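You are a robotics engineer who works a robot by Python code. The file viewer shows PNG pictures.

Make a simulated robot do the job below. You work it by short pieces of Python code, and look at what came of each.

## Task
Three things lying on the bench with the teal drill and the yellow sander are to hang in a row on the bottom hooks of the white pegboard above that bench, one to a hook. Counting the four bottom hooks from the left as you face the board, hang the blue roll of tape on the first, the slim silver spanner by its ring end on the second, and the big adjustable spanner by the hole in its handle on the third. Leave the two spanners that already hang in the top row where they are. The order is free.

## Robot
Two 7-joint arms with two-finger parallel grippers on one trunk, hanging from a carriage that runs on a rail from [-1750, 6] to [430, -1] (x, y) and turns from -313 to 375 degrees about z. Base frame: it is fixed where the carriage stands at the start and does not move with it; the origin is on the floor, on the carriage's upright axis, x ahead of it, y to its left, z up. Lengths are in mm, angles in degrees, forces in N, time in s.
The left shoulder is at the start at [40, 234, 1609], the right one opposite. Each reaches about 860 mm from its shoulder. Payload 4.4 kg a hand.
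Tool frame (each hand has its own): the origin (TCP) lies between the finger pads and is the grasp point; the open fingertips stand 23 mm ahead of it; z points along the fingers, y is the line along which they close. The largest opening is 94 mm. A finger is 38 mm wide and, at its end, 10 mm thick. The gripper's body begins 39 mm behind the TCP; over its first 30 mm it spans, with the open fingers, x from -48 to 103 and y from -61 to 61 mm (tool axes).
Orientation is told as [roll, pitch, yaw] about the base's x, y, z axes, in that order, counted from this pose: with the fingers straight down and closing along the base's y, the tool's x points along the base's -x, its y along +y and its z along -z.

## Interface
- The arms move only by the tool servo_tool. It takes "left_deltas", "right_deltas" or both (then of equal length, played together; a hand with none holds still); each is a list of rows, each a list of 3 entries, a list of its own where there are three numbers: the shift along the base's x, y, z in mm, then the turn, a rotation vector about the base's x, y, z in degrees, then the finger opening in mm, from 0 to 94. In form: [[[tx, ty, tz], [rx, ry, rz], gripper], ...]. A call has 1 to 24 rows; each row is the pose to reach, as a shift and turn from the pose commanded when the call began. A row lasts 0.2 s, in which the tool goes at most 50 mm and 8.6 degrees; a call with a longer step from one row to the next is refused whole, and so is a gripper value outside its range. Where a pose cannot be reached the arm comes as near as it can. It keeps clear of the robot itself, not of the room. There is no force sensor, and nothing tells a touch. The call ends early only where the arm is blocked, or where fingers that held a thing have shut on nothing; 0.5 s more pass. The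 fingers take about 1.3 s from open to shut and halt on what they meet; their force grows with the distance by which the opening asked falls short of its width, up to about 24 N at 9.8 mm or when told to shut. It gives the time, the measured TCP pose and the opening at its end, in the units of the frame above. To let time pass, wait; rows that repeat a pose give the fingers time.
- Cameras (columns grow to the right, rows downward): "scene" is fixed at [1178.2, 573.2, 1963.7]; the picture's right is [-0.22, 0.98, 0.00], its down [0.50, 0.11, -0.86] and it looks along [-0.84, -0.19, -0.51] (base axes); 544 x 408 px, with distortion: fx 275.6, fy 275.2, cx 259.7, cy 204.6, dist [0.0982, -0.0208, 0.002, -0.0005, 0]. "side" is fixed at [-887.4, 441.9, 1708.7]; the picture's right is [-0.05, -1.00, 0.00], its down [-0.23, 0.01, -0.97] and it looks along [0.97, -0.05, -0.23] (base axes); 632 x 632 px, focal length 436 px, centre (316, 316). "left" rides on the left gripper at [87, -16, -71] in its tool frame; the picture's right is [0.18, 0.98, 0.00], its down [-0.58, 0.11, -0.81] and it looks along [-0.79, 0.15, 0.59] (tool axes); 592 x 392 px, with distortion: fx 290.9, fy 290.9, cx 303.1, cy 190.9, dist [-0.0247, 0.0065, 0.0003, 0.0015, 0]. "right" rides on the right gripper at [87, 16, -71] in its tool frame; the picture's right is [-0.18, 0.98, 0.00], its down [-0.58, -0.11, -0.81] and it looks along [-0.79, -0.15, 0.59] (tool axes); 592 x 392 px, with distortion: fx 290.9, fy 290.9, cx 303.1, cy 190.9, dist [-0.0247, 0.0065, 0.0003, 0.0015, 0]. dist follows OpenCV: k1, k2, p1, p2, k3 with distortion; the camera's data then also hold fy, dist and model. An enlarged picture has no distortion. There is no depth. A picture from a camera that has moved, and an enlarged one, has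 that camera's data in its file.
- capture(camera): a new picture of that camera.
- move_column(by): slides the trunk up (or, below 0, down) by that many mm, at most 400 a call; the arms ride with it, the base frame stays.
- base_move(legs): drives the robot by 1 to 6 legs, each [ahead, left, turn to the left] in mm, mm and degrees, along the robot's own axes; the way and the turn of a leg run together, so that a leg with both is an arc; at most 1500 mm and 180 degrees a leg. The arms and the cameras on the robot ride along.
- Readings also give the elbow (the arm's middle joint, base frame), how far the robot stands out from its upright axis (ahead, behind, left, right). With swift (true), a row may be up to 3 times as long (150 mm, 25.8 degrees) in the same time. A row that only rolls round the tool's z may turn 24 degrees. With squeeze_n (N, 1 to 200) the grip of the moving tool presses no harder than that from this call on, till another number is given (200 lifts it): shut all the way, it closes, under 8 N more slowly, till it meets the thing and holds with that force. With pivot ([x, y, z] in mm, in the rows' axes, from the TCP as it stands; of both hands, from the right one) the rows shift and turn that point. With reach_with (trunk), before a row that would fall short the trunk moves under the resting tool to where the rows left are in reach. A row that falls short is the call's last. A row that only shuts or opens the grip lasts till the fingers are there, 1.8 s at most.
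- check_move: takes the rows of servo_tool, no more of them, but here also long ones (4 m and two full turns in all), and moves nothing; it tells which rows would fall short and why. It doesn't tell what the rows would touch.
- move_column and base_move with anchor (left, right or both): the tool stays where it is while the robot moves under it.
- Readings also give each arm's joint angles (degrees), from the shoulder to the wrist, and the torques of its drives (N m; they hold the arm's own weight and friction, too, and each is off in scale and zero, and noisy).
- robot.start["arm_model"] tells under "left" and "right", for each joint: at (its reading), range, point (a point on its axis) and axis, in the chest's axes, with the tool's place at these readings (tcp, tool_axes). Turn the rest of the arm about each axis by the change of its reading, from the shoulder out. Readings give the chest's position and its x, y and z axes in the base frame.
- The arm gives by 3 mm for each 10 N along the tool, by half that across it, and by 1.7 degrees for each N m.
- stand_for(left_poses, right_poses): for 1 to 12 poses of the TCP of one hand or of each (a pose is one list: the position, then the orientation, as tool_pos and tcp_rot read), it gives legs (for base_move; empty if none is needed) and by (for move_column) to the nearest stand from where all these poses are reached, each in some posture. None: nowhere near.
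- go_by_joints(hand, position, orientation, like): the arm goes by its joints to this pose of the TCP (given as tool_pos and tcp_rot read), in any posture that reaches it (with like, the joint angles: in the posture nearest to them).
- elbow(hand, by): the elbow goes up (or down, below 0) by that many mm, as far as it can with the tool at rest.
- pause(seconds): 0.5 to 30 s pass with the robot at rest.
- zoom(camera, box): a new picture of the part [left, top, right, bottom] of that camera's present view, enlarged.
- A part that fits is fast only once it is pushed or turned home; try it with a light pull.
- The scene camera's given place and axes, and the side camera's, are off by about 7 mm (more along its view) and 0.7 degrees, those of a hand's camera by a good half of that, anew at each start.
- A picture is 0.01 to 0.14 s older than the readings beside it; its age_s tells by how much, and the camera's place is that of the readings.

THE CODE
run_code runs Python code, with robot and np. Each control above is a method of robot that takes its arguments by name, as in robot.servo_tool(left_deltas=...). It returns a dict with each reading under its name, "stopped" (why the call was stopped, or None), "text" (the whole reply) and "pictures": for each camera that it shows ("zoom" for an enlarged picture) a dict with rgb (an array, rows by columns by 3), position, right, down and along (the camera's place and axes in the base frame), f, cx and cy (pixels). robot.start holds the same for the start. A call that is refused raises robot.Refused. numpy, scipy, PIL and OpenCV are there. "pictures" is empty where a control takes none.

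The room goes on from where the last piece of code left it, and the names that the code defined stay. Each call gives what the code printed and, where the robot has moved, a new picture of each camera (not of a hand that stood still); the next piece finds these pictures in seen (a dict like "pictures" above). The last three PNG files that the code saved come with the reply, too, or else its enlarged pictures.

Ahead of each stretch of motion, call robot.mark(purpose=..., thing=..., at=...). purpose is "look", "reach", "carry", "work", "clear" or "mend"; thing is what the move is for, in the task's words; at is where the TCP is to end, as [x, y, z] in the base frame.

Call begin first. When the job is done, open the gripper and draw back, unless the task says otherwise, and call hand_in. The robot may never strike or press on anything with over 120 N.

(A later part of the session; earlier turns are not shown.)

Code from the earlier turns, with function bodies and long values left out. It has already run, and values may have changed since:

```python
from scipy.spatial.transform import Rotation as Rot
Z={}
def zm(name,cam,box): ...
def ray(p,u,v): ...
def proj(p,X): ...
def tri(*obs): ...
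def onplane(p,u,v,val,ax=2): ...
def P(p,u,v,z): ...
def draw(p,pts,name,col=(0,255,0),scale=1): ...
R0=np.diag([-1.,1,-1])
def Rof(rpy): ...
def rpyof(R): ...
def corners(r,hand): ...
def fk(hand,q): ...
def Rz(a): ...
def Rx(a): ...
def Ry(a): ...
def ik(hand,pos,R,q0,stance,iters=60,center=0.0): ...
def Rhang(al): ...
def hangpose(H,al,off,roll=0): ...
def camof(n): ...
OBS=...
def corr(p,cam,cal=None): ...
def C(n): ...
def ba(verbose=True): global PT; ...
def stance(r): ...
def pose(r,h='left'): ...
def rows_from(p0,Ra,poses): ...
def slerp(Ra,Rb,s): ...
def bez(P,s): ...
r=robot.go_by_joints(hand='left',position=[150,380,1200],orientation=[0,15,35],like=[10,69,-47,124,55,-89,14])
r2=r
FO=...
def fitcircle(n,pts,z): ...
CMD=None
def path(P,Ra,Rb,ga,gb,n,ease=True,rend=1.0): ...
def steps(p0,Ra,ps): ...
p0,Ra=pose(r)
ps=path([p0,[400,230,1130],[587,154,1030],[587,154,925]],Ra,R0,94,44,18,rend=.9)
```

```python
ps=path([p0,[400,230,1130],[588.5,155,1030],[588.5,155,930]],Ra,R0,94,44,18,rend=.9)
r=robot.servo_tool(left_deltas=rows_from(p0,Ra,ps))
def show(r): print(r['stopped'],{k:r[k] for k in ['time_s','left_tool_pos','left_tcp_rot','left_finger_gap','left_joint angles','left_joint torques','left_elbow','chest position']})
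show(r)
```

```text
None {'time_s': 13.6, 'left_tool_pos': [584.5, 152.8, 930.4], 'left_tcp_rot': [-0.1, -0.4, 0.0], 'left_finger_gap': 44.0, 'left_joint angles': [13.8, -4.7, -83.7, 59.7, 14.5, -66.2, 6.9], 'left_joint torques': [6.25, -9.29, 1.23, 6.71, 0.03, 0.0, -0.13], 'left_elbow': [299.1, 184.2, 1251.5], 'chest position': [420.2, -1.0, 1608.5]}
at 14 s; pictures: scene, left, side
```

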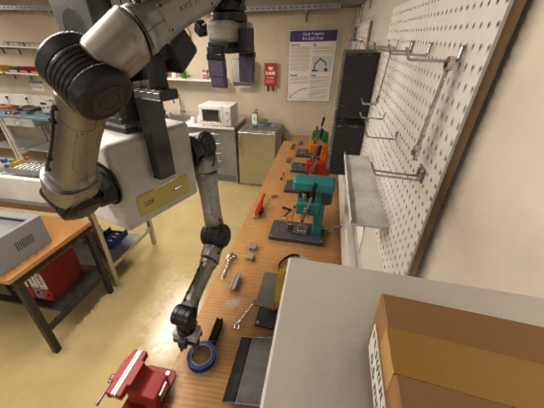

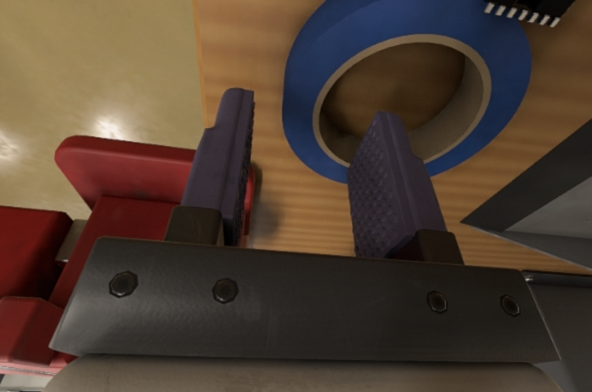

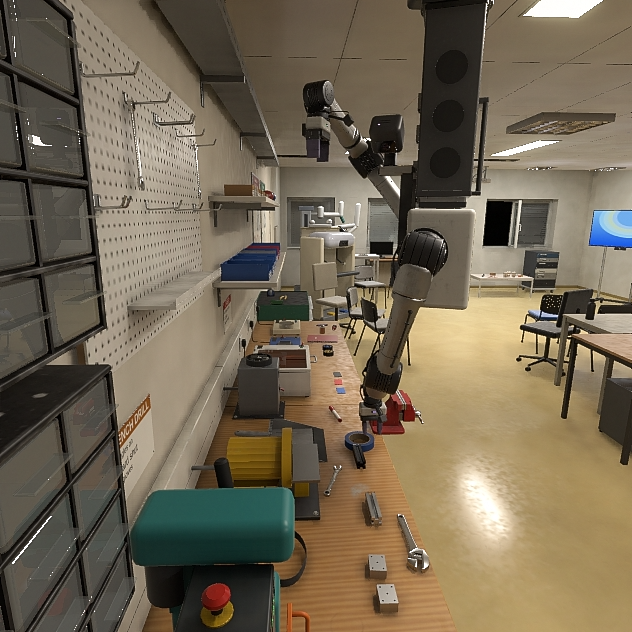

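```python
r3=r;Z['L3']=seen['left']
print(fitcircle('L3',[(320,120),(345,69),(410,42),(465,55),(484,90),(460,135),(335,157)],884),fitcircle('L3',[(283,112),(300,157),(532,65),(500,130),(340,182)],884))
print(onplane(C('L3'),522,14,888.6),PT['prof'])
zm('s_f3','side',[340,400,405,465]);zm('c_f3','scene',[160,315,236,372])
rr=robot.capture(camera='left');print(rr.get('left_tool_pos'),rr.get('left_tcp_rot'))
```

```text
(array([587.57, 199.27]), np.float64(38.46516127214987)) (array([587.22, 199.71]), np.float64(56.070259597783085))
[532.14 218.63 888.6 ] [534.56 216.72 888.56]
None None
at 14 s; pictures: 059_zoom.png, 060_zoom.png
```

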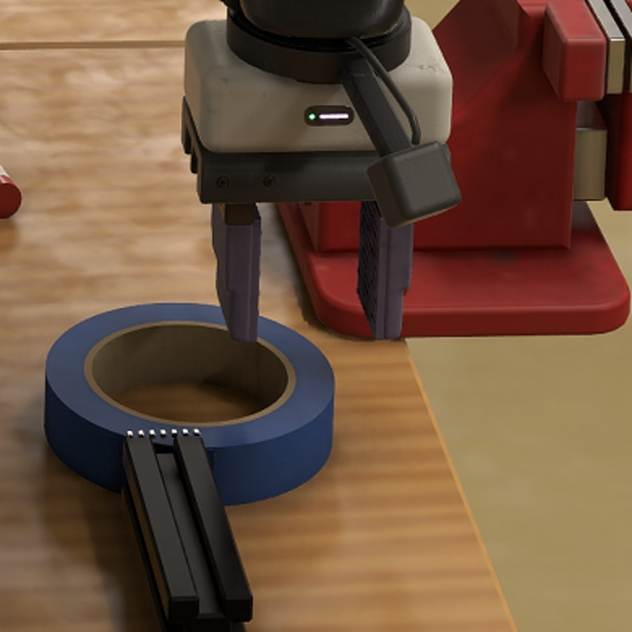

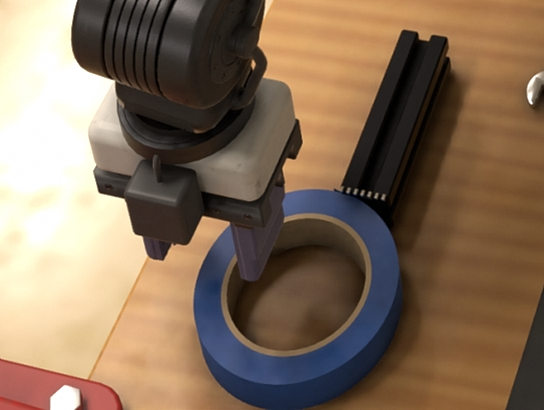

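```python
robot.mark(purpose='reach',thing='blue roll of tape',at=[587.5,154.6,887])
r=robot.servo_tool(left_deltas=[[[2,1.5,-18],[0,0,0],44],[[2.5,1.8,-35],[0,0,0],44],[[2.5,1.8,-43.5],[0,0,0],44],[[2.5,1.8,-43.5],[0,0,0],0]])
show(r)
```

```text
None {'time_s': 14.4, 'left_tool_pos': [588.5, 155.9, 903.0], 'left_tcp_rot': [-0.1, -0.4, 0.1], 'left_finger_gap': 44.0, 'left_joint angles': [13.7, -8.3, -83.4, 49.3, 14.8, -59.6, 5.0], 'left_joint torques': [6.34, -10.02, 0.92, 5.93, 0.0, -0.06, -0.13], 'left_elbow': [319.0, 172.1, 1253.2], 'chest position': [420.2, -1.0, 1608.5]}
at 14 s; pictures: scene, left, side
```

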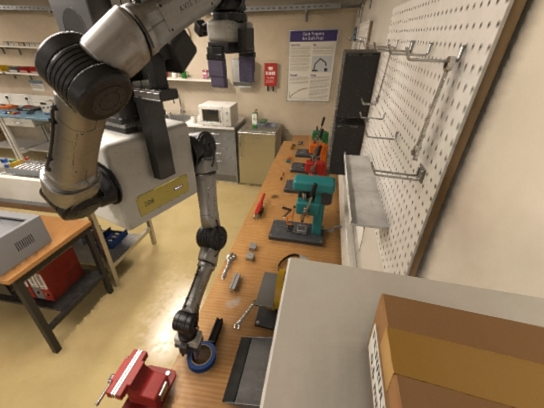

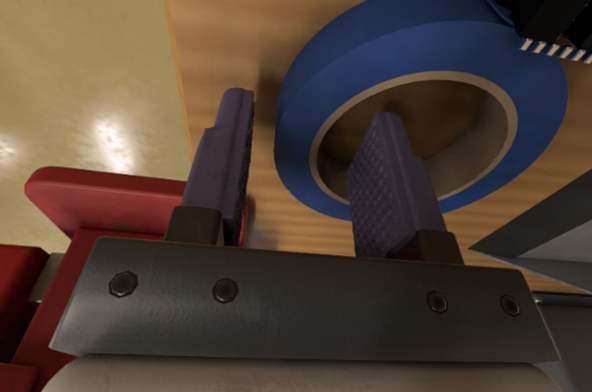

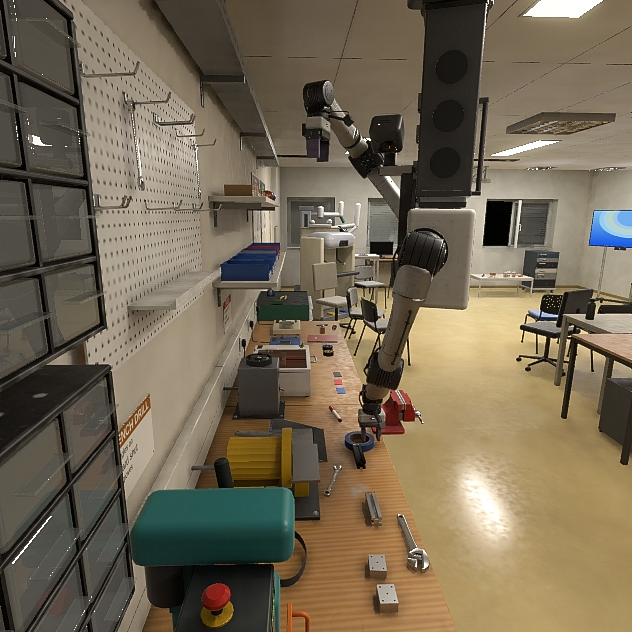

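```python
print(r['text'])
print(robot.check_move(left_deltas=[[[0,0,-8],[0,0,0],44],[[0,0,-16],[0,0,0],44]])['text'])
```

```text
time_s: 14.4
left_tool_pos: [588.5, 155.9, 903.0]
left_tcp_rot: [-0.1, -0.4, 0.1]
left_finger_gap: 44.0
left_joint angles: [13.7, -8.3, -83.4, 49.3, 14.8, -59.6, 5.0]
left_joint torques: [6.34, -10.02, 0.92, 5.93, 0.0, -0.06, -0.13]
left_elbow: [319.0, 172.1, 1253.2]
left hand out of reach, approached as far as the arm can: row 2 (row 2: the arm would meet the robot's body; short by 7.0 mm and 0.0 degrees)
right_tool_pos: [518.0, 366.5, 1895.0]
right_tcp_rot: [0.0, 0.1, 70.9]
right_finger_gap: 94.1
right_joint angles: [140.4, 5.8, -85.5, 66.6, 136.1, -114.9, 73.7]
right_joint torques: [12.82, 7.24, 5.55, -4.26, -0.05, -0.03, 0.06]
right_elbow: [737.4, 181.0, 1897.3]
left joints allow a turn about the tool's z of: [190.0, -10.0]
trunk travel left (down, up): [-746.0, 24.0]
robot x, y, heading: [420.4, -1.2, 70.9]
stands out: [427.0, 94.0, 299.0, 313.0]
chest position: [420.2, -1.0, 1608.5]
chest axes: [[0.3276, 0.9448, 0.0], [-0.9448, 0.3276, 0.0001], [0.0001, 0.0, 1.0]]
left hand would fall short: row 1, 2 (row 1: the arm would meet the robot's body; short by 8.0 mm and 0.0 degrees; the last pose is in reach with the trunk moved by -50.0 mm; with reach_with the robot looks for a place from which the rows are in reach)
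at 14 s; pictures: scene, side
```

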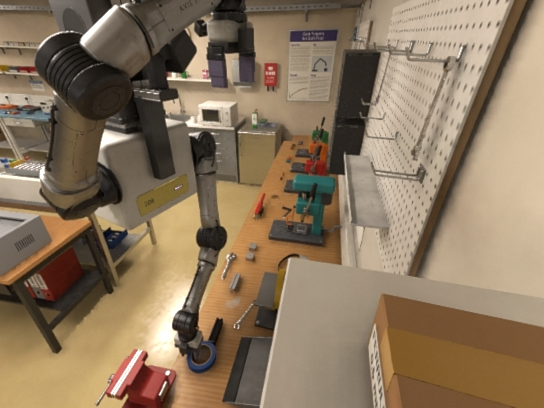

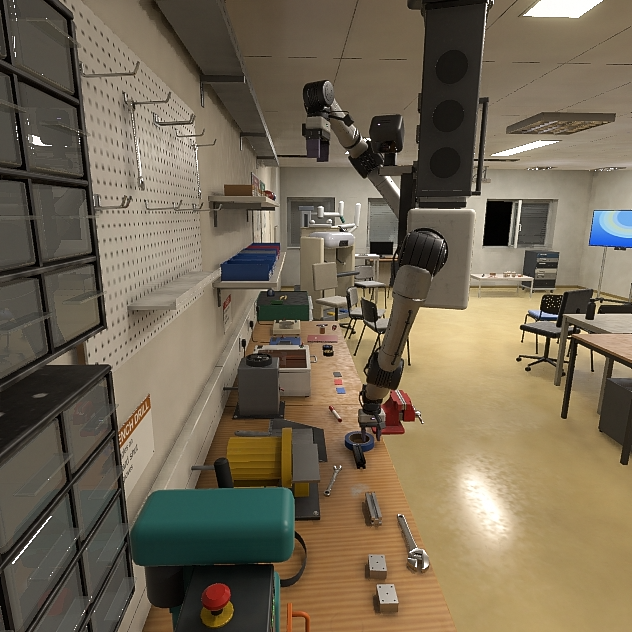

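```python
r=robot.move_column(by=-16);show(r)
if abs(r['left_tool_pos'][2]-887)<3:
    r=robot.servo_tool(left_deltas=[[[0,0,0],[0,0,0],0]]);print(r['text'])
```

```text
None {'time_s': 15.2, 'left_tool_pos': [588.3, 155.3, 887.6], 'left_tcp_rot': [-0.1, -0.4, 0.1], 'left_finger_gap': 44.0, 'left_joint angles': [14.1, -8.3, -84.3, 49.1, 15.5, -59.4, 5.4], 'left_joint torques': [5.62, -10.12, 1.08, 5.82, -0.05, 0.05, -0.14], 'left_elbow': [324.7, 175.2, 1236.1], 'chest position': [419.6, -0.9, 1593.5]}
time_s: 16.2
left_tool_pos: [588.3, 154.9, 887.5]
left_tcp_rot: [-0.1, -0.4, 0.1]
left_finger_gap: 21.0
left_joint angles: [14.1, -8.3, -84.3, 49.1, 15.4, -59.3, 5.4]
left_joint torques: [6.35, -9.17, 1.28, 6.03, -0.09, 0.04, -0.05]
left_elbow: [324.7, 175.2, 1236.1]
right_tool_pos: [519.1, 366.2, 1879.2]
right_tcp_rot: [0.0, 0.1, 70.9]
right_finger_gap: 94.1
right_joint angles: [140.4, 5.8, -85.5, 66.7, 136.1, -114.9, 73.7]
right_joint torques: [12.77, 7.29, 5.51, -4.06, -0.02, -0.03, 0.01]
right_elbow: [741.4, 182.2, 1885.6]
left joints allow a turn about the tool's z of: [190.0, -10.0]
trunk travel left (down, up): [-730.0, 40.0]
robot x, y, heading: [420.5, -1.2, 70.9]
stands out: [427.0, 94.0, 299.0, 313.0]
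chest position: [419.6, -0.9, 1593.5]
chest axes: [[0.3276, 0.9448, 0.0], [-0.9448, 0.3276, 0.0], [0.0, 0.0, 1.0]]
at 16 s; pictures: scene, right, left, side
```

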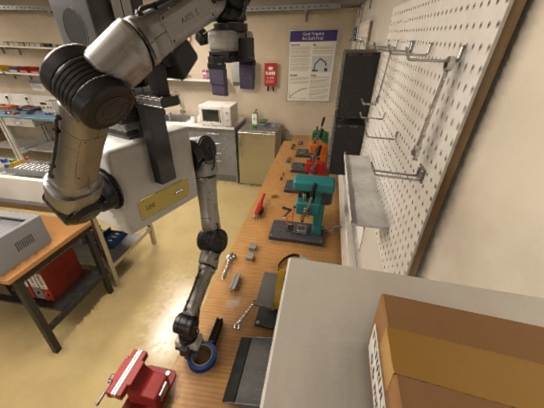

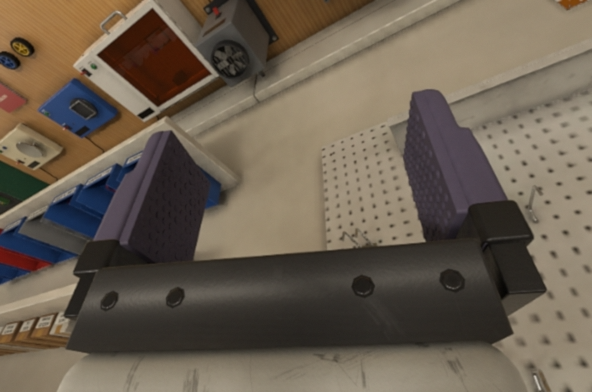

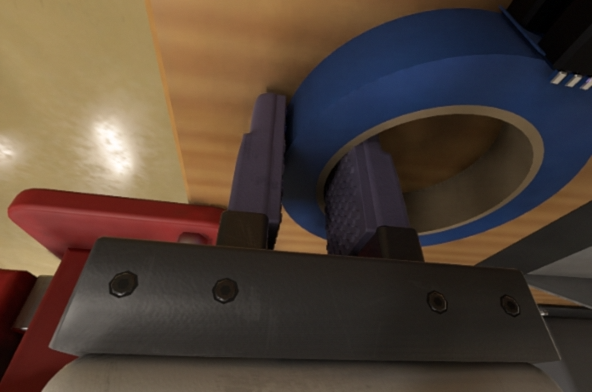

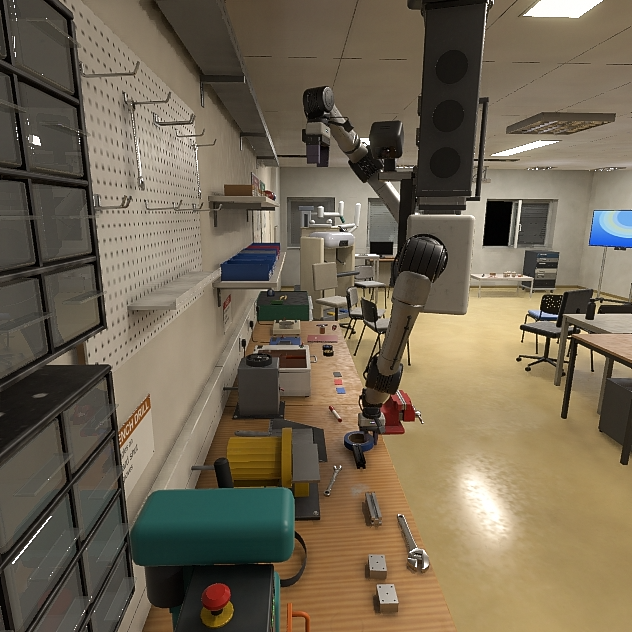

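```python
from scipy.interpolate import CubicSpline,PchipInterpolator
def spline(wps):
    P=np.array([w[0] for w in wps],float);d=np.r_[0,np.cumsum(np.linalg.norm(np.diff(P,axis=0),axis=1))]
    cs=PchipInterpolator(d,P)
    def f(s):
        x=s*d[-1];i=min(np.searchsorted(d,x,side='right')-1,len(d)-2);a=(x-d[i])/(d[i+1]-d[i])
        return cs(x),slerp(wps[i][1],wps[i+1][1],a),wps[i][2]+(wps[i+1][2]-wps[i][2])*a
    return f
def sample(f,vmax=48,wmax=8.2,ramp=(.45,.8),ramp_end=(.8,.4),s0=0,s1=1):
    S=np.linspace(s0,s1,600);L=[f(s) for s in S]
    c=np.r_[0,np.cumsum([max(np.linalg.norm(a[0]-b[0])/vmax,np.degrees(Rot.from_matrix(a[1]@b[1].T).magnitude())/wmax) for a,b in zip(L,L[1:])])]
    n=max(0,int(np.ceil(c[-1]-sum(ramp)-sum(ramp_end))));w=np.cumsum(list(ramp)+[1]*n+list(ramp_end));w=w/w[-1]*c[-1]
    return [f(s) for s in np.interp(w,c,S)]
def simarm(ps,r):
    q=np.array(r['left_joint angles'])
    for i,(p,R,g) in enumerate(ps):
        q,e,m,el=ik('left',p,R,q,stance(r))
        if i%2==0 or i==len(ps)-1: print(i+1,p.round(0),q.round(0),round(e),round(m),el.round(0))
def chk(ps,r):
    p0,Ra=pose(r);ix=np.unique(np.linspace(0,len(ps)-1,min(24,len(ps))).round().astype(int))
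    t=robot.check_move(left_deltas=rows_from(p0,Ra,[ps[i] for i in ix]))['text'];print(len(ps),'rows:',t);return t.startswith('every')
p0,Ra=pose(r)
RT=Rx(90)@R0
fT=spline([(p0,Ra,0),([590,155,935],R0,0),([480,225,1020],Rx(8)@R0,0),([200,385,1170],Rx(36)@R0,0),([0,490,1370],Rx(62)@R0,0),([-126.7,640,1673],RT,0)])
ps=sample(fT);simarm(ps,r)
chk(ps+[(np.array([-126.7,737,1673]),RT,0),(np.array([-126.7,737,1640]),RT,0)],r)
```

```text
1 [590. 155. 908.] [ 14.  -6. -84.  57.  15. -65.   7.] 0 17 [ 308.  180. 1236.]
3 [560. 175. 976.] [ 16.   4. -84.  80.  13. -79.  11.] 0 27 [ 250.  211. 1232.]
5 [ 488.  220. 1015.] [ 17.  17. -84.  98.  12. -85.  11.] 0 30 [ 172.  246. 1244.]
7 [ 417.  263. 1056.] [ 19.  30. -84. 112.   8. -88.  12.] 0 27 [  99.  272. 1271.]
9 [ 342.  306. 1092.] [ 20.  43. -83. 122.   3. -86.  12.] 0 22 [  27.  288. 1316.]
11 [ 268.  348. 1128.] [ 20.  57. -82. 129.  -1. -81.  13.] 0 15 [ -40.  291. 1377.]
13 [ 196.  387. 1173.] [ 21.  71. -80. 133.  -6. -73.  15.] 0 11 [ -94.  282. 1453.]
15 [ 128.  420. 1227.] [ 21.  85. -78. 135. -12. -64.  21.] 0 9 [-130.  262. 1538.]
17 [  65.  450. 1288.] [ 22.  99. -77. 135. -19. -54.  30.] 0 9 [-144.  233. 1622.]
19 [  10.  483. 1355.] [ 26. 110. -77. 132. -27. -45.  40.] 0 12 [-143.  198. 1687.]
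21 [ -35.  520. 1429.] [ 31. 117. -74. 127. -31. -36.  47.] 0 17 [-139.  164. 1721.]
23 [ -73.  558. 1505.] [ 37. 120. -70. 120. -34. -28.  52.] 0 24 [-138.  139. 1731.]
25 [-103.  596. 1583.] [ 41. 120. -62. 111. -35. -20.  54.] 0 27 [-139.  135. 1727.]
27 [-123.  632. 1657.] [ 40. 118. -53. 102. -34. -14.  54.] 0 29 [-140.  149. 1722.]
28 [-127.  640. 1673.] [ 39. 117. -50.  99. -34. -13.  54.] 0 30 [-140.  155. 1721.]
30 rows: every row is in reach
at 16 s; pictures: scene, side
```

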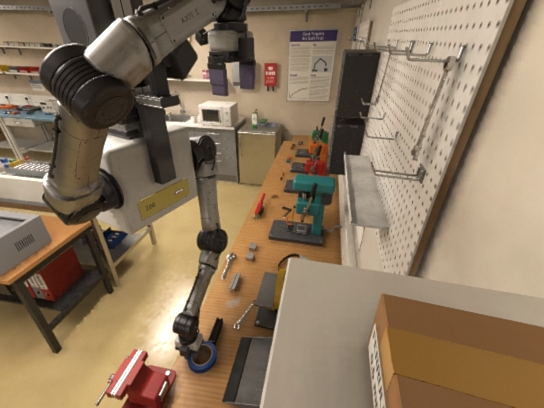

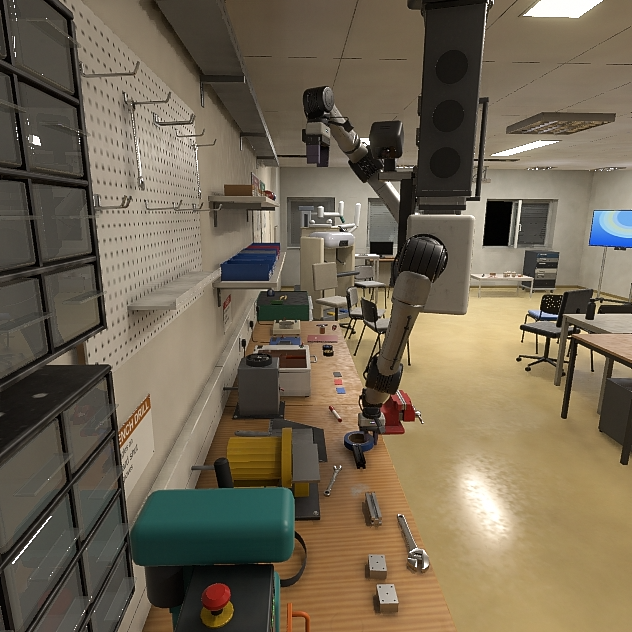

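```python
def go(ps,start=None,first=None,**kw):
    global r,CMD
    p0,Ra=start if start is not None else pose(r)
    k=first or 24
    while ps:
        part,ps=ps[:k],ps[k:];k=24
        r=robot.servo_tool(left_deltas=rows_from(p0,Ra,part),**kw)
        p0,Ra=part[-1][:2];CMD=(p0,Ra)
        if r['stopped'] or 'out of reach' in r['text']:
            print('ENDED EARLY');print(r['text']);return False
    show(r);pm,Rm=pose(r);print('err',pm-p0,Rot.from_matrix(Rm@Ra.T).as_rotvec(degrees=True));return True
robot.mark(purpose='carry',thing='blue roll of tape',at=[-126.7,737,1640])
go(ps,first=4)
```

```text
None {'time_s': 22.9, 'left_tool_pos': [-127.7, 639.4, 1673.2], 'left_tcp_rot': [89.7, 0.4, 0.2], 'left_finger_gap': 21.0, 'left_joint angles': [39.9, 116.4, -50.0, 99.0, -30.8, -12.0, 50.0], 'left_joint torques': [3.41, 15.62, 9.41, -2.8, -0.04, -1.05, -0.16], 'left_elbow': [-141.6, 154.1, 1718.3], 'chest position': [419.5, -0.2, 1593.7]}
err [-1.  -0.6  0.2] [-0.3  0.4  0.2]
at 23 s; pictures: scene, left, side
```

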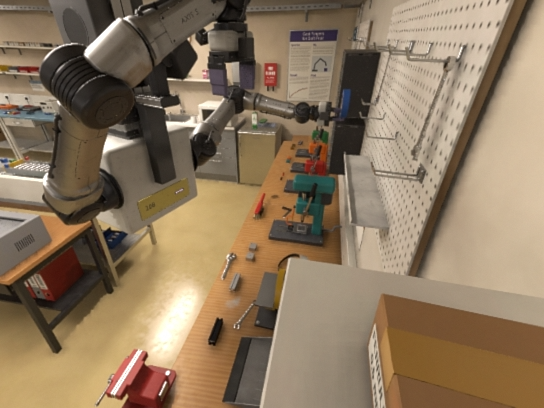

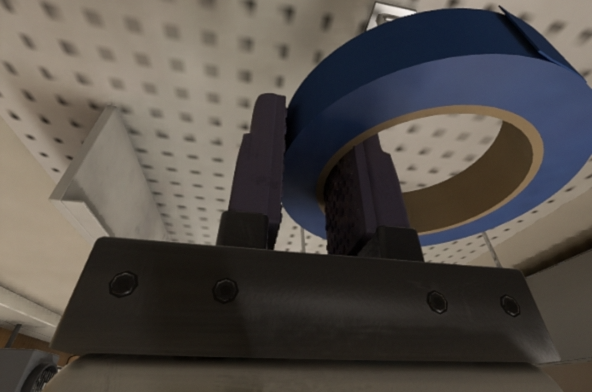

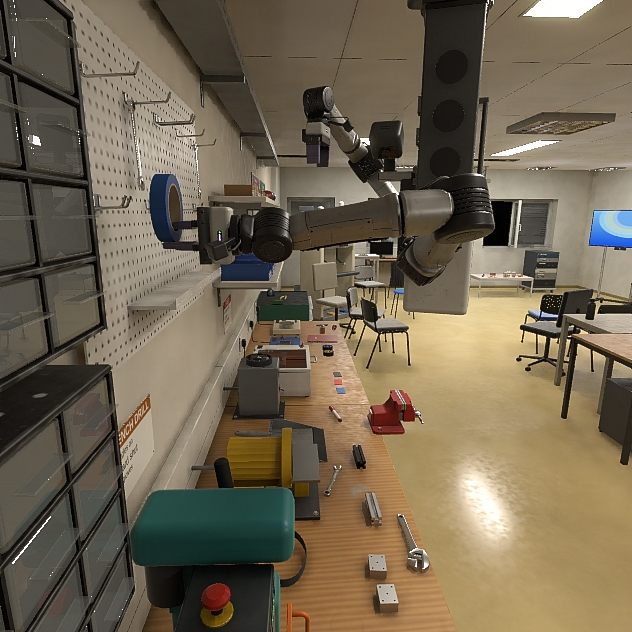

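```python
r4=r;Z['L4']=seen['left']
zm('s_t4','side',[90,150,210,270]);zm('c_t4','scene',[315,80,385,132]);zm('l_t4','left',[20,95,200,215])
pm,Rm=pose(r)
pts=[pm+Rm@[rad*np.cos(a),44.6+rad*np.sin(a),3.5] for a in np.linspace(0,6.28,17) for rad in (38.5,56)]+[PT['h1a'],PT['h1b']]
draw(C('s_t4'),pts,'a.png');draw(C('c_t4'),pts,'b.png');draw(C('l_t4'),[PT['sh_back-'],PT['sh_lip-'],PT['sh_bot-']],'c.png')
```

```text
at 23 s; pictures: a.png, b.png, c.png
```

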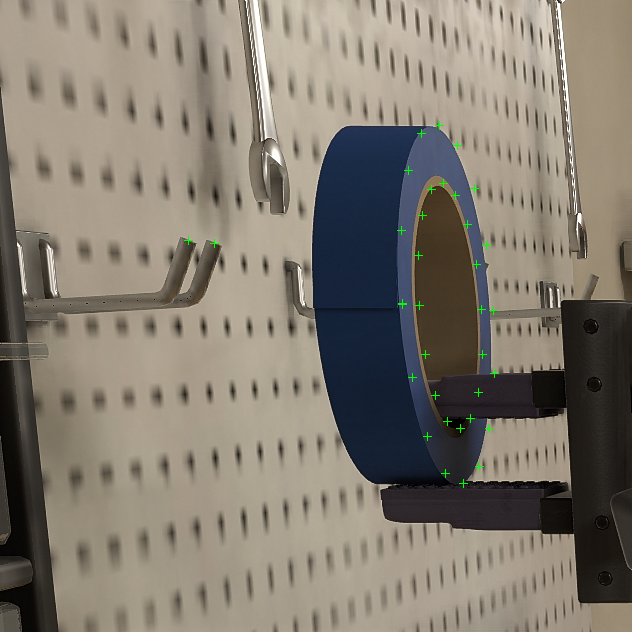

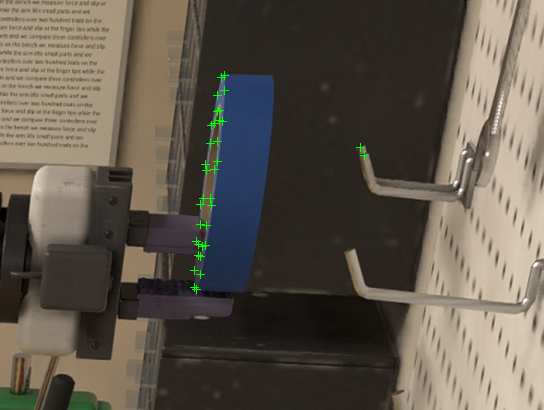

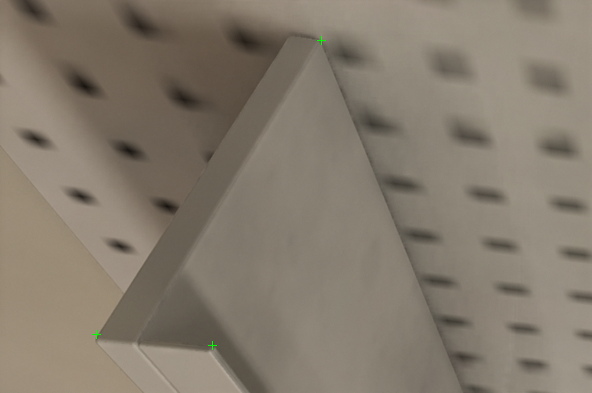

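```python
OBS['sh_back-'].append(('l_t4',321,40));OBS['sh_lip-'].append(('l_t4',212,349));OBS['sh_bot-'].append(('l_t4',96,338))
x=-126.7
ps=[(np.array(p,float),RT,0) for p in [[x,655,1673],[x,680,1673],[x,705,1673],[x,724,1672],[x,734,1666],[x,737.5,1655],[x,737.5,1645],[x,737.5,1640]]]
if chk(ps,r): go(ps,start=CMD)
zm('s_t5','side',[70,170,190,290]);zm('c_t5','scene',[335,88,395,133])
```

```text
8 rows: every row is in reach
None {'time_s': 24.7, 'left_tool_pos': [-127.1, 737.8, 1640.9], 'left_tcp_rot': [89.7, 0.4, 0.2], 'left_finger_gap': 21.0, 'left_joint angles': [10.7, 102.4, -18.9, 81.0, -27.9, -8.4, 41.3], 'left_joint torques': [7.98, 20.4, 7.72, -1.71, -0.19, -0.76, -0.1], 'left_elbow': [-131.1, 251.0, 1670.3], 'chest position': [419.5, -0.2, 1593.7]}
err [-0.4  0.3  0.9] [-0.3  0.4  0.2]
at 25 s; pictures: scene, left, side, 079_zoom.png, 080_zoom.png
```

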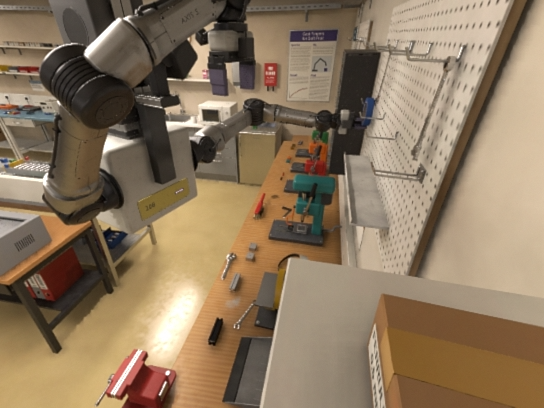

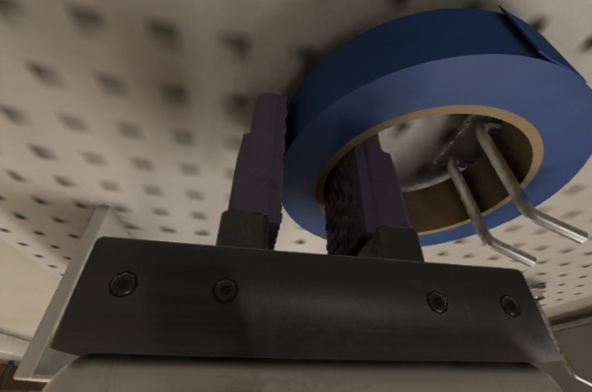

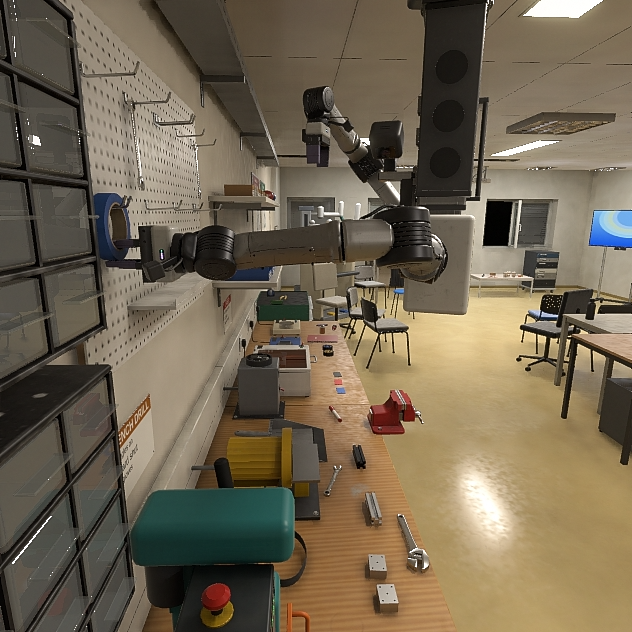

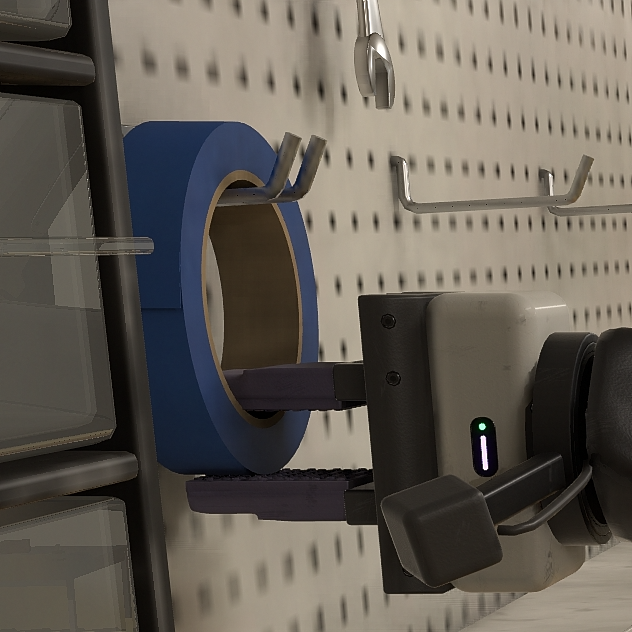

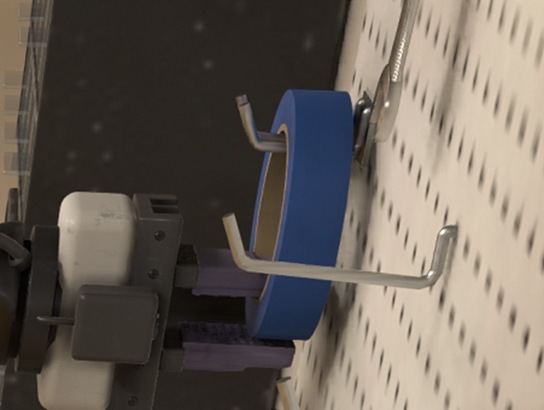

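```python
r5=r;zm('l_t5','left',[472,200,592,280])
dS=PT['slim_ring']-PT['slim13'];dS[2]=0;dS/=np.linalg.norm(dS);yawS=np.degrees(np.arctan2(dS[1],dS[0]))
RS=Rz(yawS)@R0@Rx(-4);print(yawS,RS[:,2])
if RS[1,2]<0: RS=Rz(yawS)@R0@Rx(4)
GS=PT['slim_ring']-88*dS;GS[2]=863
pS=GS-20*RS[:,2];print(pS,RS[:,2])
fS=spline([(CMD[0],RT,40),([-126.7,690,1640],RT,40),([-80,570,1520],slerp(RT,RS,.2),40),([60,450,1280],slerp(RT,RS,.55),38),([280,330,1080],slerp(RT,RS,.92),36),(pS-100*RS[:,2]+[-8,-3,0],RS,36),(pS-35*RS[:,2],RS,36)])
ps=sample(fS);simarm(ps,r);chk(ps+[(pS,RS,36)],r)
```

```text
161.18448160664 [-0.02 -0.07 -1.  ]
[370.95 314.09 882.95] [ 0.02  0.07 -1.  ]
1 [-127.  716. 1640.] [ 24. 104. -33.  86. -29. -10.  43.] 0 43 [-138.  229. 1672.]
3 [-120.  648. 1622.] [ 33. 115. -50. 103. -22. -25.  50.] 0 32 [-138.  176. 1719.]
5 [ -94.  593. 1554.] [ 33. 117. -59. 118. -12. -45.  55.] 0 26 [-137.  165. 1726.]
7 [ -65.  549. 1488.] [ 33. 113. -64. 128.  -5. -63.  60.] 0 16 [-143.  178. 1703.]
9 [ -30.  515. 1420.] [ 33. 105. -68. 133.   1. -79.  69.] 0 11 [-147.  209. 1657.]
11 [  10.  485. 1352.] [ 33.  94. -71. 135.   7. -91.  81.] 0 9 [-141.  246. 1599.]
13 [  54.  454. 1288.] [ 31.  84. -73. 134.  13. -99.  95.] 0 10 [-124.  276. 1540.]
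15 [ 104.  421. 1233.] [  28.   75.  -74.  133.   19. -101.  111.] 0 11 [-101.  294. 1486.]
17 [ 162.  387. 1183.] [  24.   66.  -73.  130.   24. -100.  126.] 0 14 [ -72.  301. 1432.]
19 [ 222.  355. 1134.] [ 20.  57. -71. 125.  25. -95. 139.] 0 19 [ -40.  295. 1380.]
21 [ 280.  330. 1080.] [ 15.  48. -69. 118.  24. -85. 149.] 0 23 [  -9.  276. 1335.]
23 [ 344.  308. 1015.] [ 12.  37. -69. 106.  20. -76. 154.] 0 18 [  43.  253. 1287.]
25 [369. 308. 936.] [ 11.  29. -70.  87.  19. -63. 153.] 0 19 [  88.  238. 1261.]
26 [370. 312. 918.] [ 11.  27. -70.  82.  19. -60. 152.] 0 20 [  99.  237. 1257.]
27 rows: every row is in reach
at 25 s; pictures: scene, side, 082_zoom.png
```

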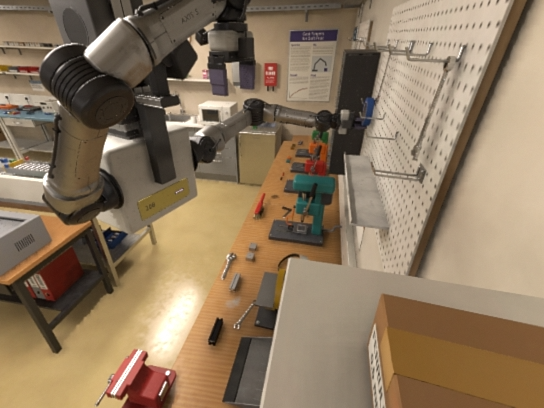

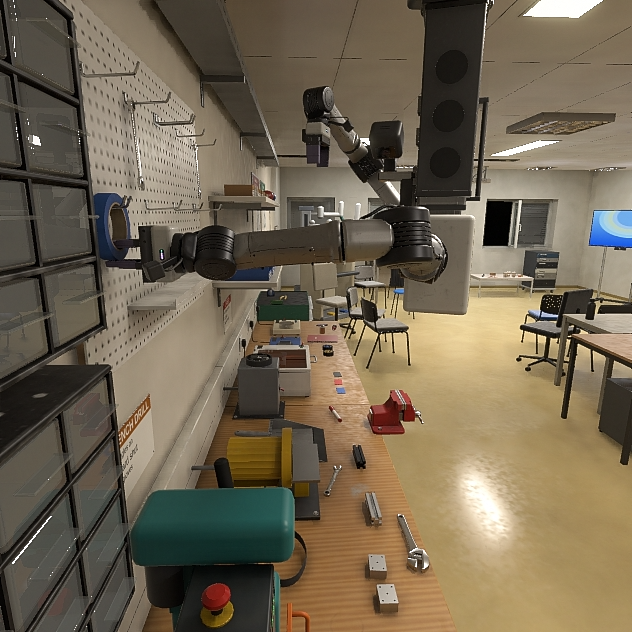

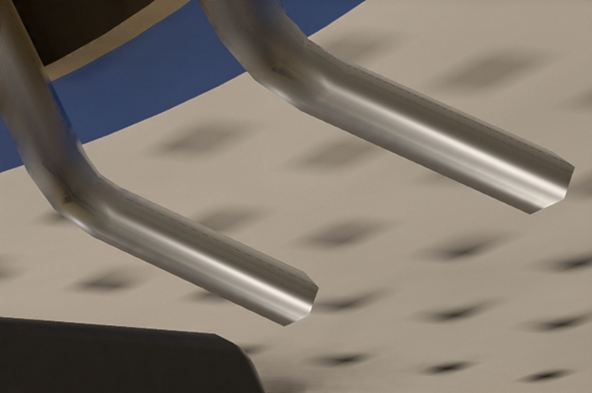

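```python
OBS['h1a'].append(('l_t5',553,190));OBS['h1b'].append(('l_t5',299,301))
robot.mark(purpose='clear',thing='blue roll of tape',at=[-126.7,680,1640])
ok=go([(CMD[0],RT,42),(np.array([-126.7,716,1640.]),RT,42),(np.array([-126.7,680,1640.]),RT,42)],start=CMD)
fS=spline([(CMD[0],RT,42),([-80,570,1520],slerp(RT,RS,.2),42),([60,450,1280],slerp(RT,RS,.55),36),([280,330,1080],slerp(RT,RS,.92),36),(pS-105*RS[:,2]+[-8,-3,0],RS,36),(pS-45*RS[:,2],RS,36)])
ps=sample(fS,ramp=(.7,));print(len(ps))
robot.mark(purpose='reach',thing='slim silver spanner',at=list(pS))
if ok and chk(ps,r): go(ps,start=CMD)
```

```text
None {'time_s': 27.1, 'left_tool_pos': [-126.7, 680.0, 1639.3], 'left_tcp_rot': [89.8, 0.4, 0.1], 'left_finger_gap': 42.5, 'left_joint angles': [33.1, 109.6, -45.1, 93.1, -35.9, -13.5, 52.4], 'left_joint torques': [4.76, 18.37, 9.01, -1.83, -0.13, -0.94, -0.18], 'left_elbow': [-141.3, 196.2, 1691.6], 'chest position': [419.5, -0.2, 1593.6]}
err [ 0.   0.  -0.7] [-0.2  0.4  0.1]
24
24 rows: every row is in reach
None {'time_s': 32.4, 'left_tool_pos': [370.8, 311.8, 927.0], 'left_tcp_rot': [-3.9, 0.0, 161.0], 'left_finger_gap': 36.2, 'left_joint angles': [9.0, 27.1, -65.5, 84.6, 17.6, -62.8, 149.4], 'left_joint torques': [6.78, 2.81, 2.68, 6.37, -0.09, -0.02, -0.08], 'left_elbow': [92.9, 225.2, 1253.1], 'chest position': [419.4, -0.2, 1593.2]}
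err [ 0.86  0.68 -0.84] [-0.09  0.03 -0.18]
at 32 s; pictures: scene, left, side
```

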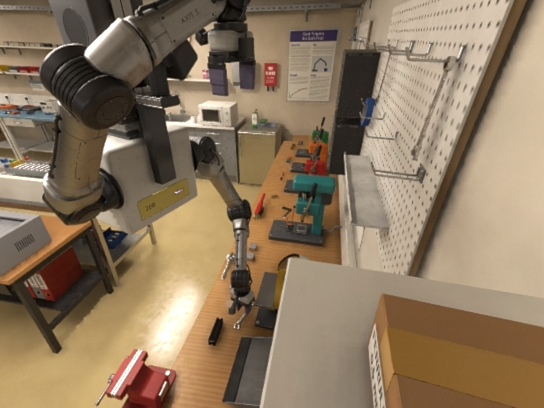

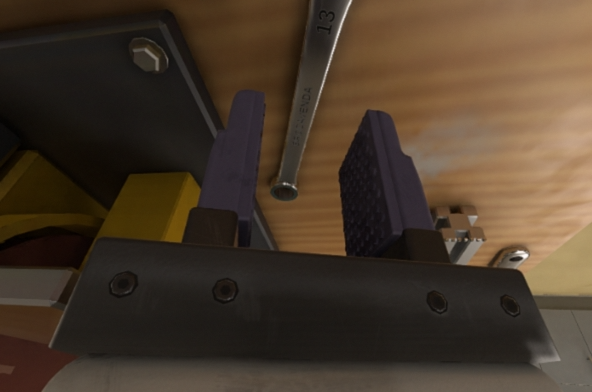

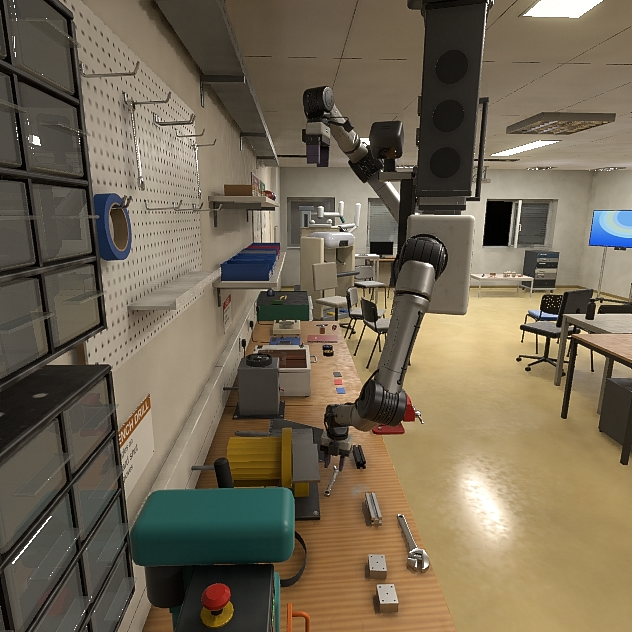

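```python
r6=r;Z['L6']=seen['left']
zm('l_s6a','left',[240,155,330,215]);zm('l_s6b','left',[230,0,410,120]);zm('s_f6','side',[300,425,376,501])
```

```text
at 32 s; pictures: 089_zoom.png, 090_zoom.png, 091_zoom.png
```

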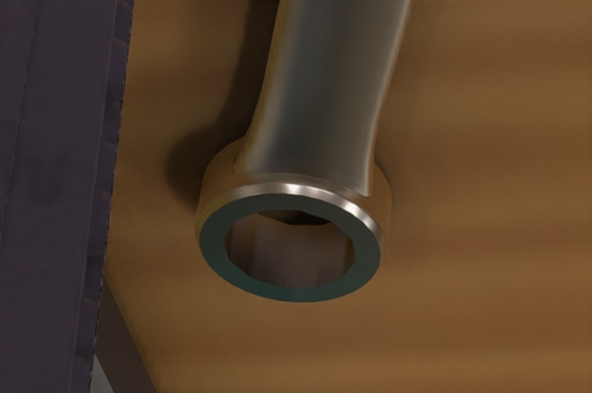

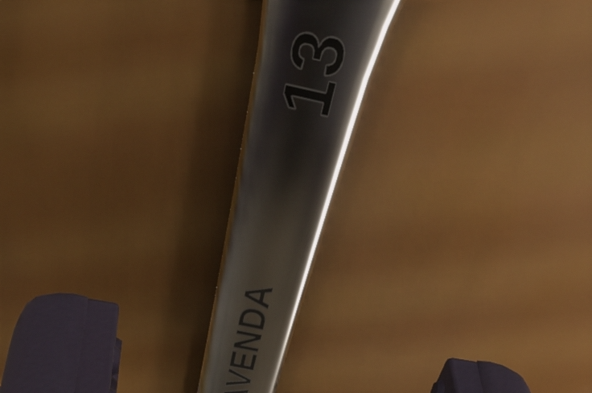

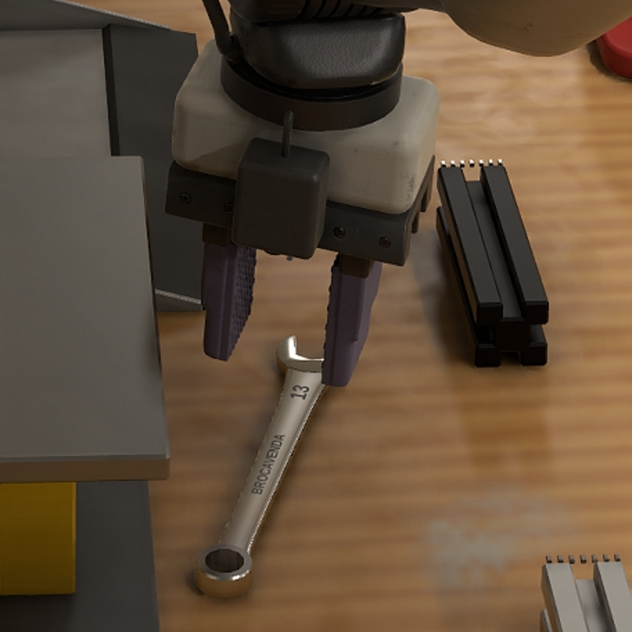

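```python
zm('l_s6c','left',[95,0,215,80]);zm('l_s6d','left',[420,195,540,275]);zm('c_f6','scene',[215,290,275,335])
```

```text
at 32 s; pictures: 092_zoom.png, 093_zoom.png, 094_zoom.png
```

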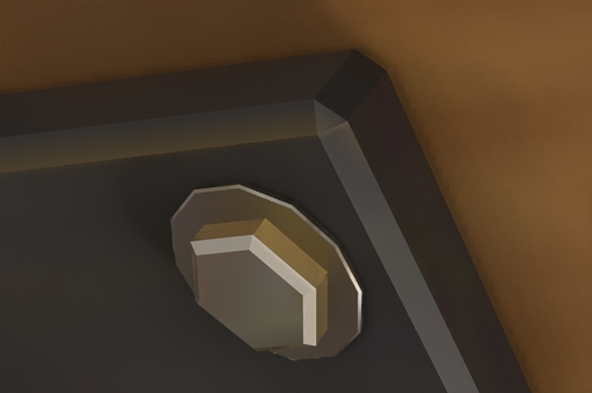

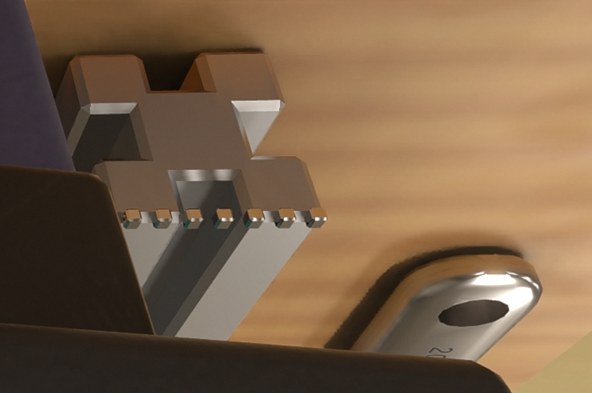

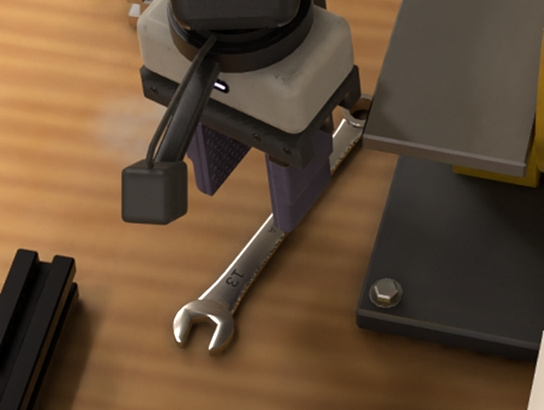

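```python
OBS['slim_ring'].append(('l_s6a',290,249));OBS['slim13'].append(('l_s6b',313,74));OBS['adj_hole'].append(('l_s6d',474,313))
OBS['bolt2']=[('l_s6c',251,300),('c_f6',384,291),('c_slim',418,282)]
OBS['burr']=[('l_s6d',223,218),('s_f6',584,558)]
FO+=[('s_f6',227,360,r6,'left',-1,-1),('s_f6',323,384,r6,'left',-1,1),('c_f6',213,197,r6,'left',1,1),('c_f6',277,226,r6,'left',1,-1),('l_s6b',119,303,r6,'left',1,-1),('l_s6b',447,357,r6,'left',1,1)]
ba()
print('base corner bottom',tri((C('l_s6c'),355,49),(C('c_f6'),360,328)))
print('alu bottom',onplane(C('l_s6d'),262,52,PT['burr'][0]-1,0),onplane(C('l_s6d'),80,55,PT['burr'][0]-1,0))
pm,Rm=pose(r)
for a,b in [((263,30),(386,30)),((250,100),(361,100)),((232,200),(330,200)),((215,300),(301,300)),((199,390),(274,390))]:
    A=onplane(C('l_s6b'),*a,862.5);B=onplane(C('l_s6b'),*b,863.5);print(Rm.T@(A-pm),Rm.T@(B-pm))
A=onplane(C('l_s6a'),262,80,862.5);B=onplane(C('l_s6a'),386,80,863.5);print(Rm.T@(A-pm),Rm.T@(B-pm))
print('ring',Rm.T@(PT['slim_ring']-pm),'13',Rm.T@(PT['slim13']-pm))
print('ring ID',np.linalg.norm(onplane(C('l_s6a'),225,240,PT['slim_ring'][2])-onplane(C('l_s6a'),355,257,PT['slim_ring'][2])))
```

```text
res h1a l_t5 [-1.28 -1.4 ]
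  res h1b l_t5 [-0.97 -0.97]
  res adj_hole l_s6d [-1.52 -0.74]
  res adj_worm c_adj [1.18 0.23]
  res slim_ring c_slim [0.79 0.4 ]
  res slim_ring l_b1 [ 0.08 -1.68]
  res tabC s_sand [-1.18  0.22]
  res bolt2 l_s6c [ 0.07 -1.86]
  res finger s_f1 [-1.98 -0.91]
  res finger s_f1 [-1.89 -0.1 ]
  res finger s_fr [1.08 0.37]
  res finger l_fb [0.78 0.26]
  res finger s_f2 [-1.01  0.2 ]
  res finger s_f2 [-1.58 -0.16]
  res finger c_f2 [0.39 2.62]
  res finger c_f2 [1.26 2.84]
  res finger c_f6 [-1.58  0.39]
side [  1.94   0.39 -13.87   0.12  -0.09  -0.43]
scene [ 2.25  3.65 -2.77  0.17 -0.32  0.31]
left [-3.39 -3.18  6.94 -0.51  0.6  -0.15]
right [ 4.57 -2.63 -0.11 -0.04  0.24  0.1 ]
finger [18.65  0.98 22.8 ] cost 64.88176973310033
h1a [-137.86  719.62 1738.18]
h1b [-115.64  719.5  1738.17]
h2 [ 127.9   693.8  1739.53]
h3 [ 355.89  692.65 1739.36]
h4a [ 598.79  681.82 1739.93]
sh_back+ [ 511.78  774.35 1527.24]
sh_lip+ [ 511.63  677.38 1541.1 ]
sh_bot+ [ 511.35  677.25 1519.93]
sh_back- [ -27.42  776.16 1528.08]
sh_lip- [ -27.67  679.76 1541.61]
sh_bot- [ -27.64  679.64 1520.22]
adj_hole [169.57 139.72 868.63]
adj_worm [ 16.12 133.37 873.2 ]
adj_tip [-26.45 134.41 875.32]
slim_ring [286.19 343.11 869.75]
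slim13 [399.46 304.54 865.72]
tape [587.33 198.22 885.05]
prof [532.41 216.44 890.02]
bolt [184.64 383.23 878.5 ]
tabA [192.97 371.73 977.02]
tabB [390.92 370.22 976.88]
tabC [391.18 448.87 978.15]
tabD [194.01 448.41 976.95]
bolt2 [399.27 381.74 878.49]
burr [252.62 214.39 890.93]
base corner bottom (array([410.4 , 371.83, 861.55]), [0.1, 0.1])
alu bottom [251.62 200.44 861.28] [251.62 227.88 861.15]
[31.66 -5.21 65.01] [35.45  9.73 62.98]
[22.9 -5.1 65. ] [26.67  9.18 63.02]
[ 8.48 -4.82 64.98] [12.34  8.93 63.04]
[-8.81 -4.33 64.95] [-4.81  8.94 63.04]
[-27.66  -3.92  64.92] [-23.53   8.79  63.05]
[-70.67  -3.98  64.92] [-66.02   8.49  63.07]
ring [-90.19   1.84  57.25] 13 [29.46  1.71 61.3 ]
ring ID 14.624877701644245
at 32 s; pictures: none, as the robot has not moved
```

```python
p0,Ra=pose(r)
tgt=p0+Ra@[-3,2.1,0];tgt=tgt+Ra[:,2]*(884.5-tgt[2])/Ra[2,2];print(tgt)
robot.mark(purpose='reach',thing='slim silver spanner',at=list(tgt))
ps=[(tgt-Ra[:,2]*24,Ra,28),(tgt-Ra[:,2]*8,Ra,28),(tgt,Ra,28),(tgt,Ra,0)]
if chk(ps,r): go(ps)
r7=r
zm('s_f7','side',[305,445,365,505]);zm('c_f7','scene',[215,295,275,340]);zm('l_s7','left',[230,90,410,260])
```

```text
[368.22 313.53 884.5 ]
4 rows: every row is in reach
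None {'time_s': 34.1, 'left_tool_pos': [366.9, 313.5, 885.6], 'left_tcp_rot': [-3.9, 0.0, 161.0], 'left_finger_gap': 13.6, 'left_joint angles': [9.0, 23.3, -65.1, 73.7, 17.4, -55.6, 146.7], 'left_joint torques': [6.81, 1.54, 2.25, 5.41, -0.05, 0.05, -0.08], 'left_elbow': [117.2, 217.1, 1243.3], 'chest position': [419.4, -0.2, 1593.2]}
err [-1.32 -0.03  1.1 ] [0. 0. 0.]
at 34 s; pictures: scene, left, side, 097_zoom.png, 098_zoom.png, 099_zoom.png
```

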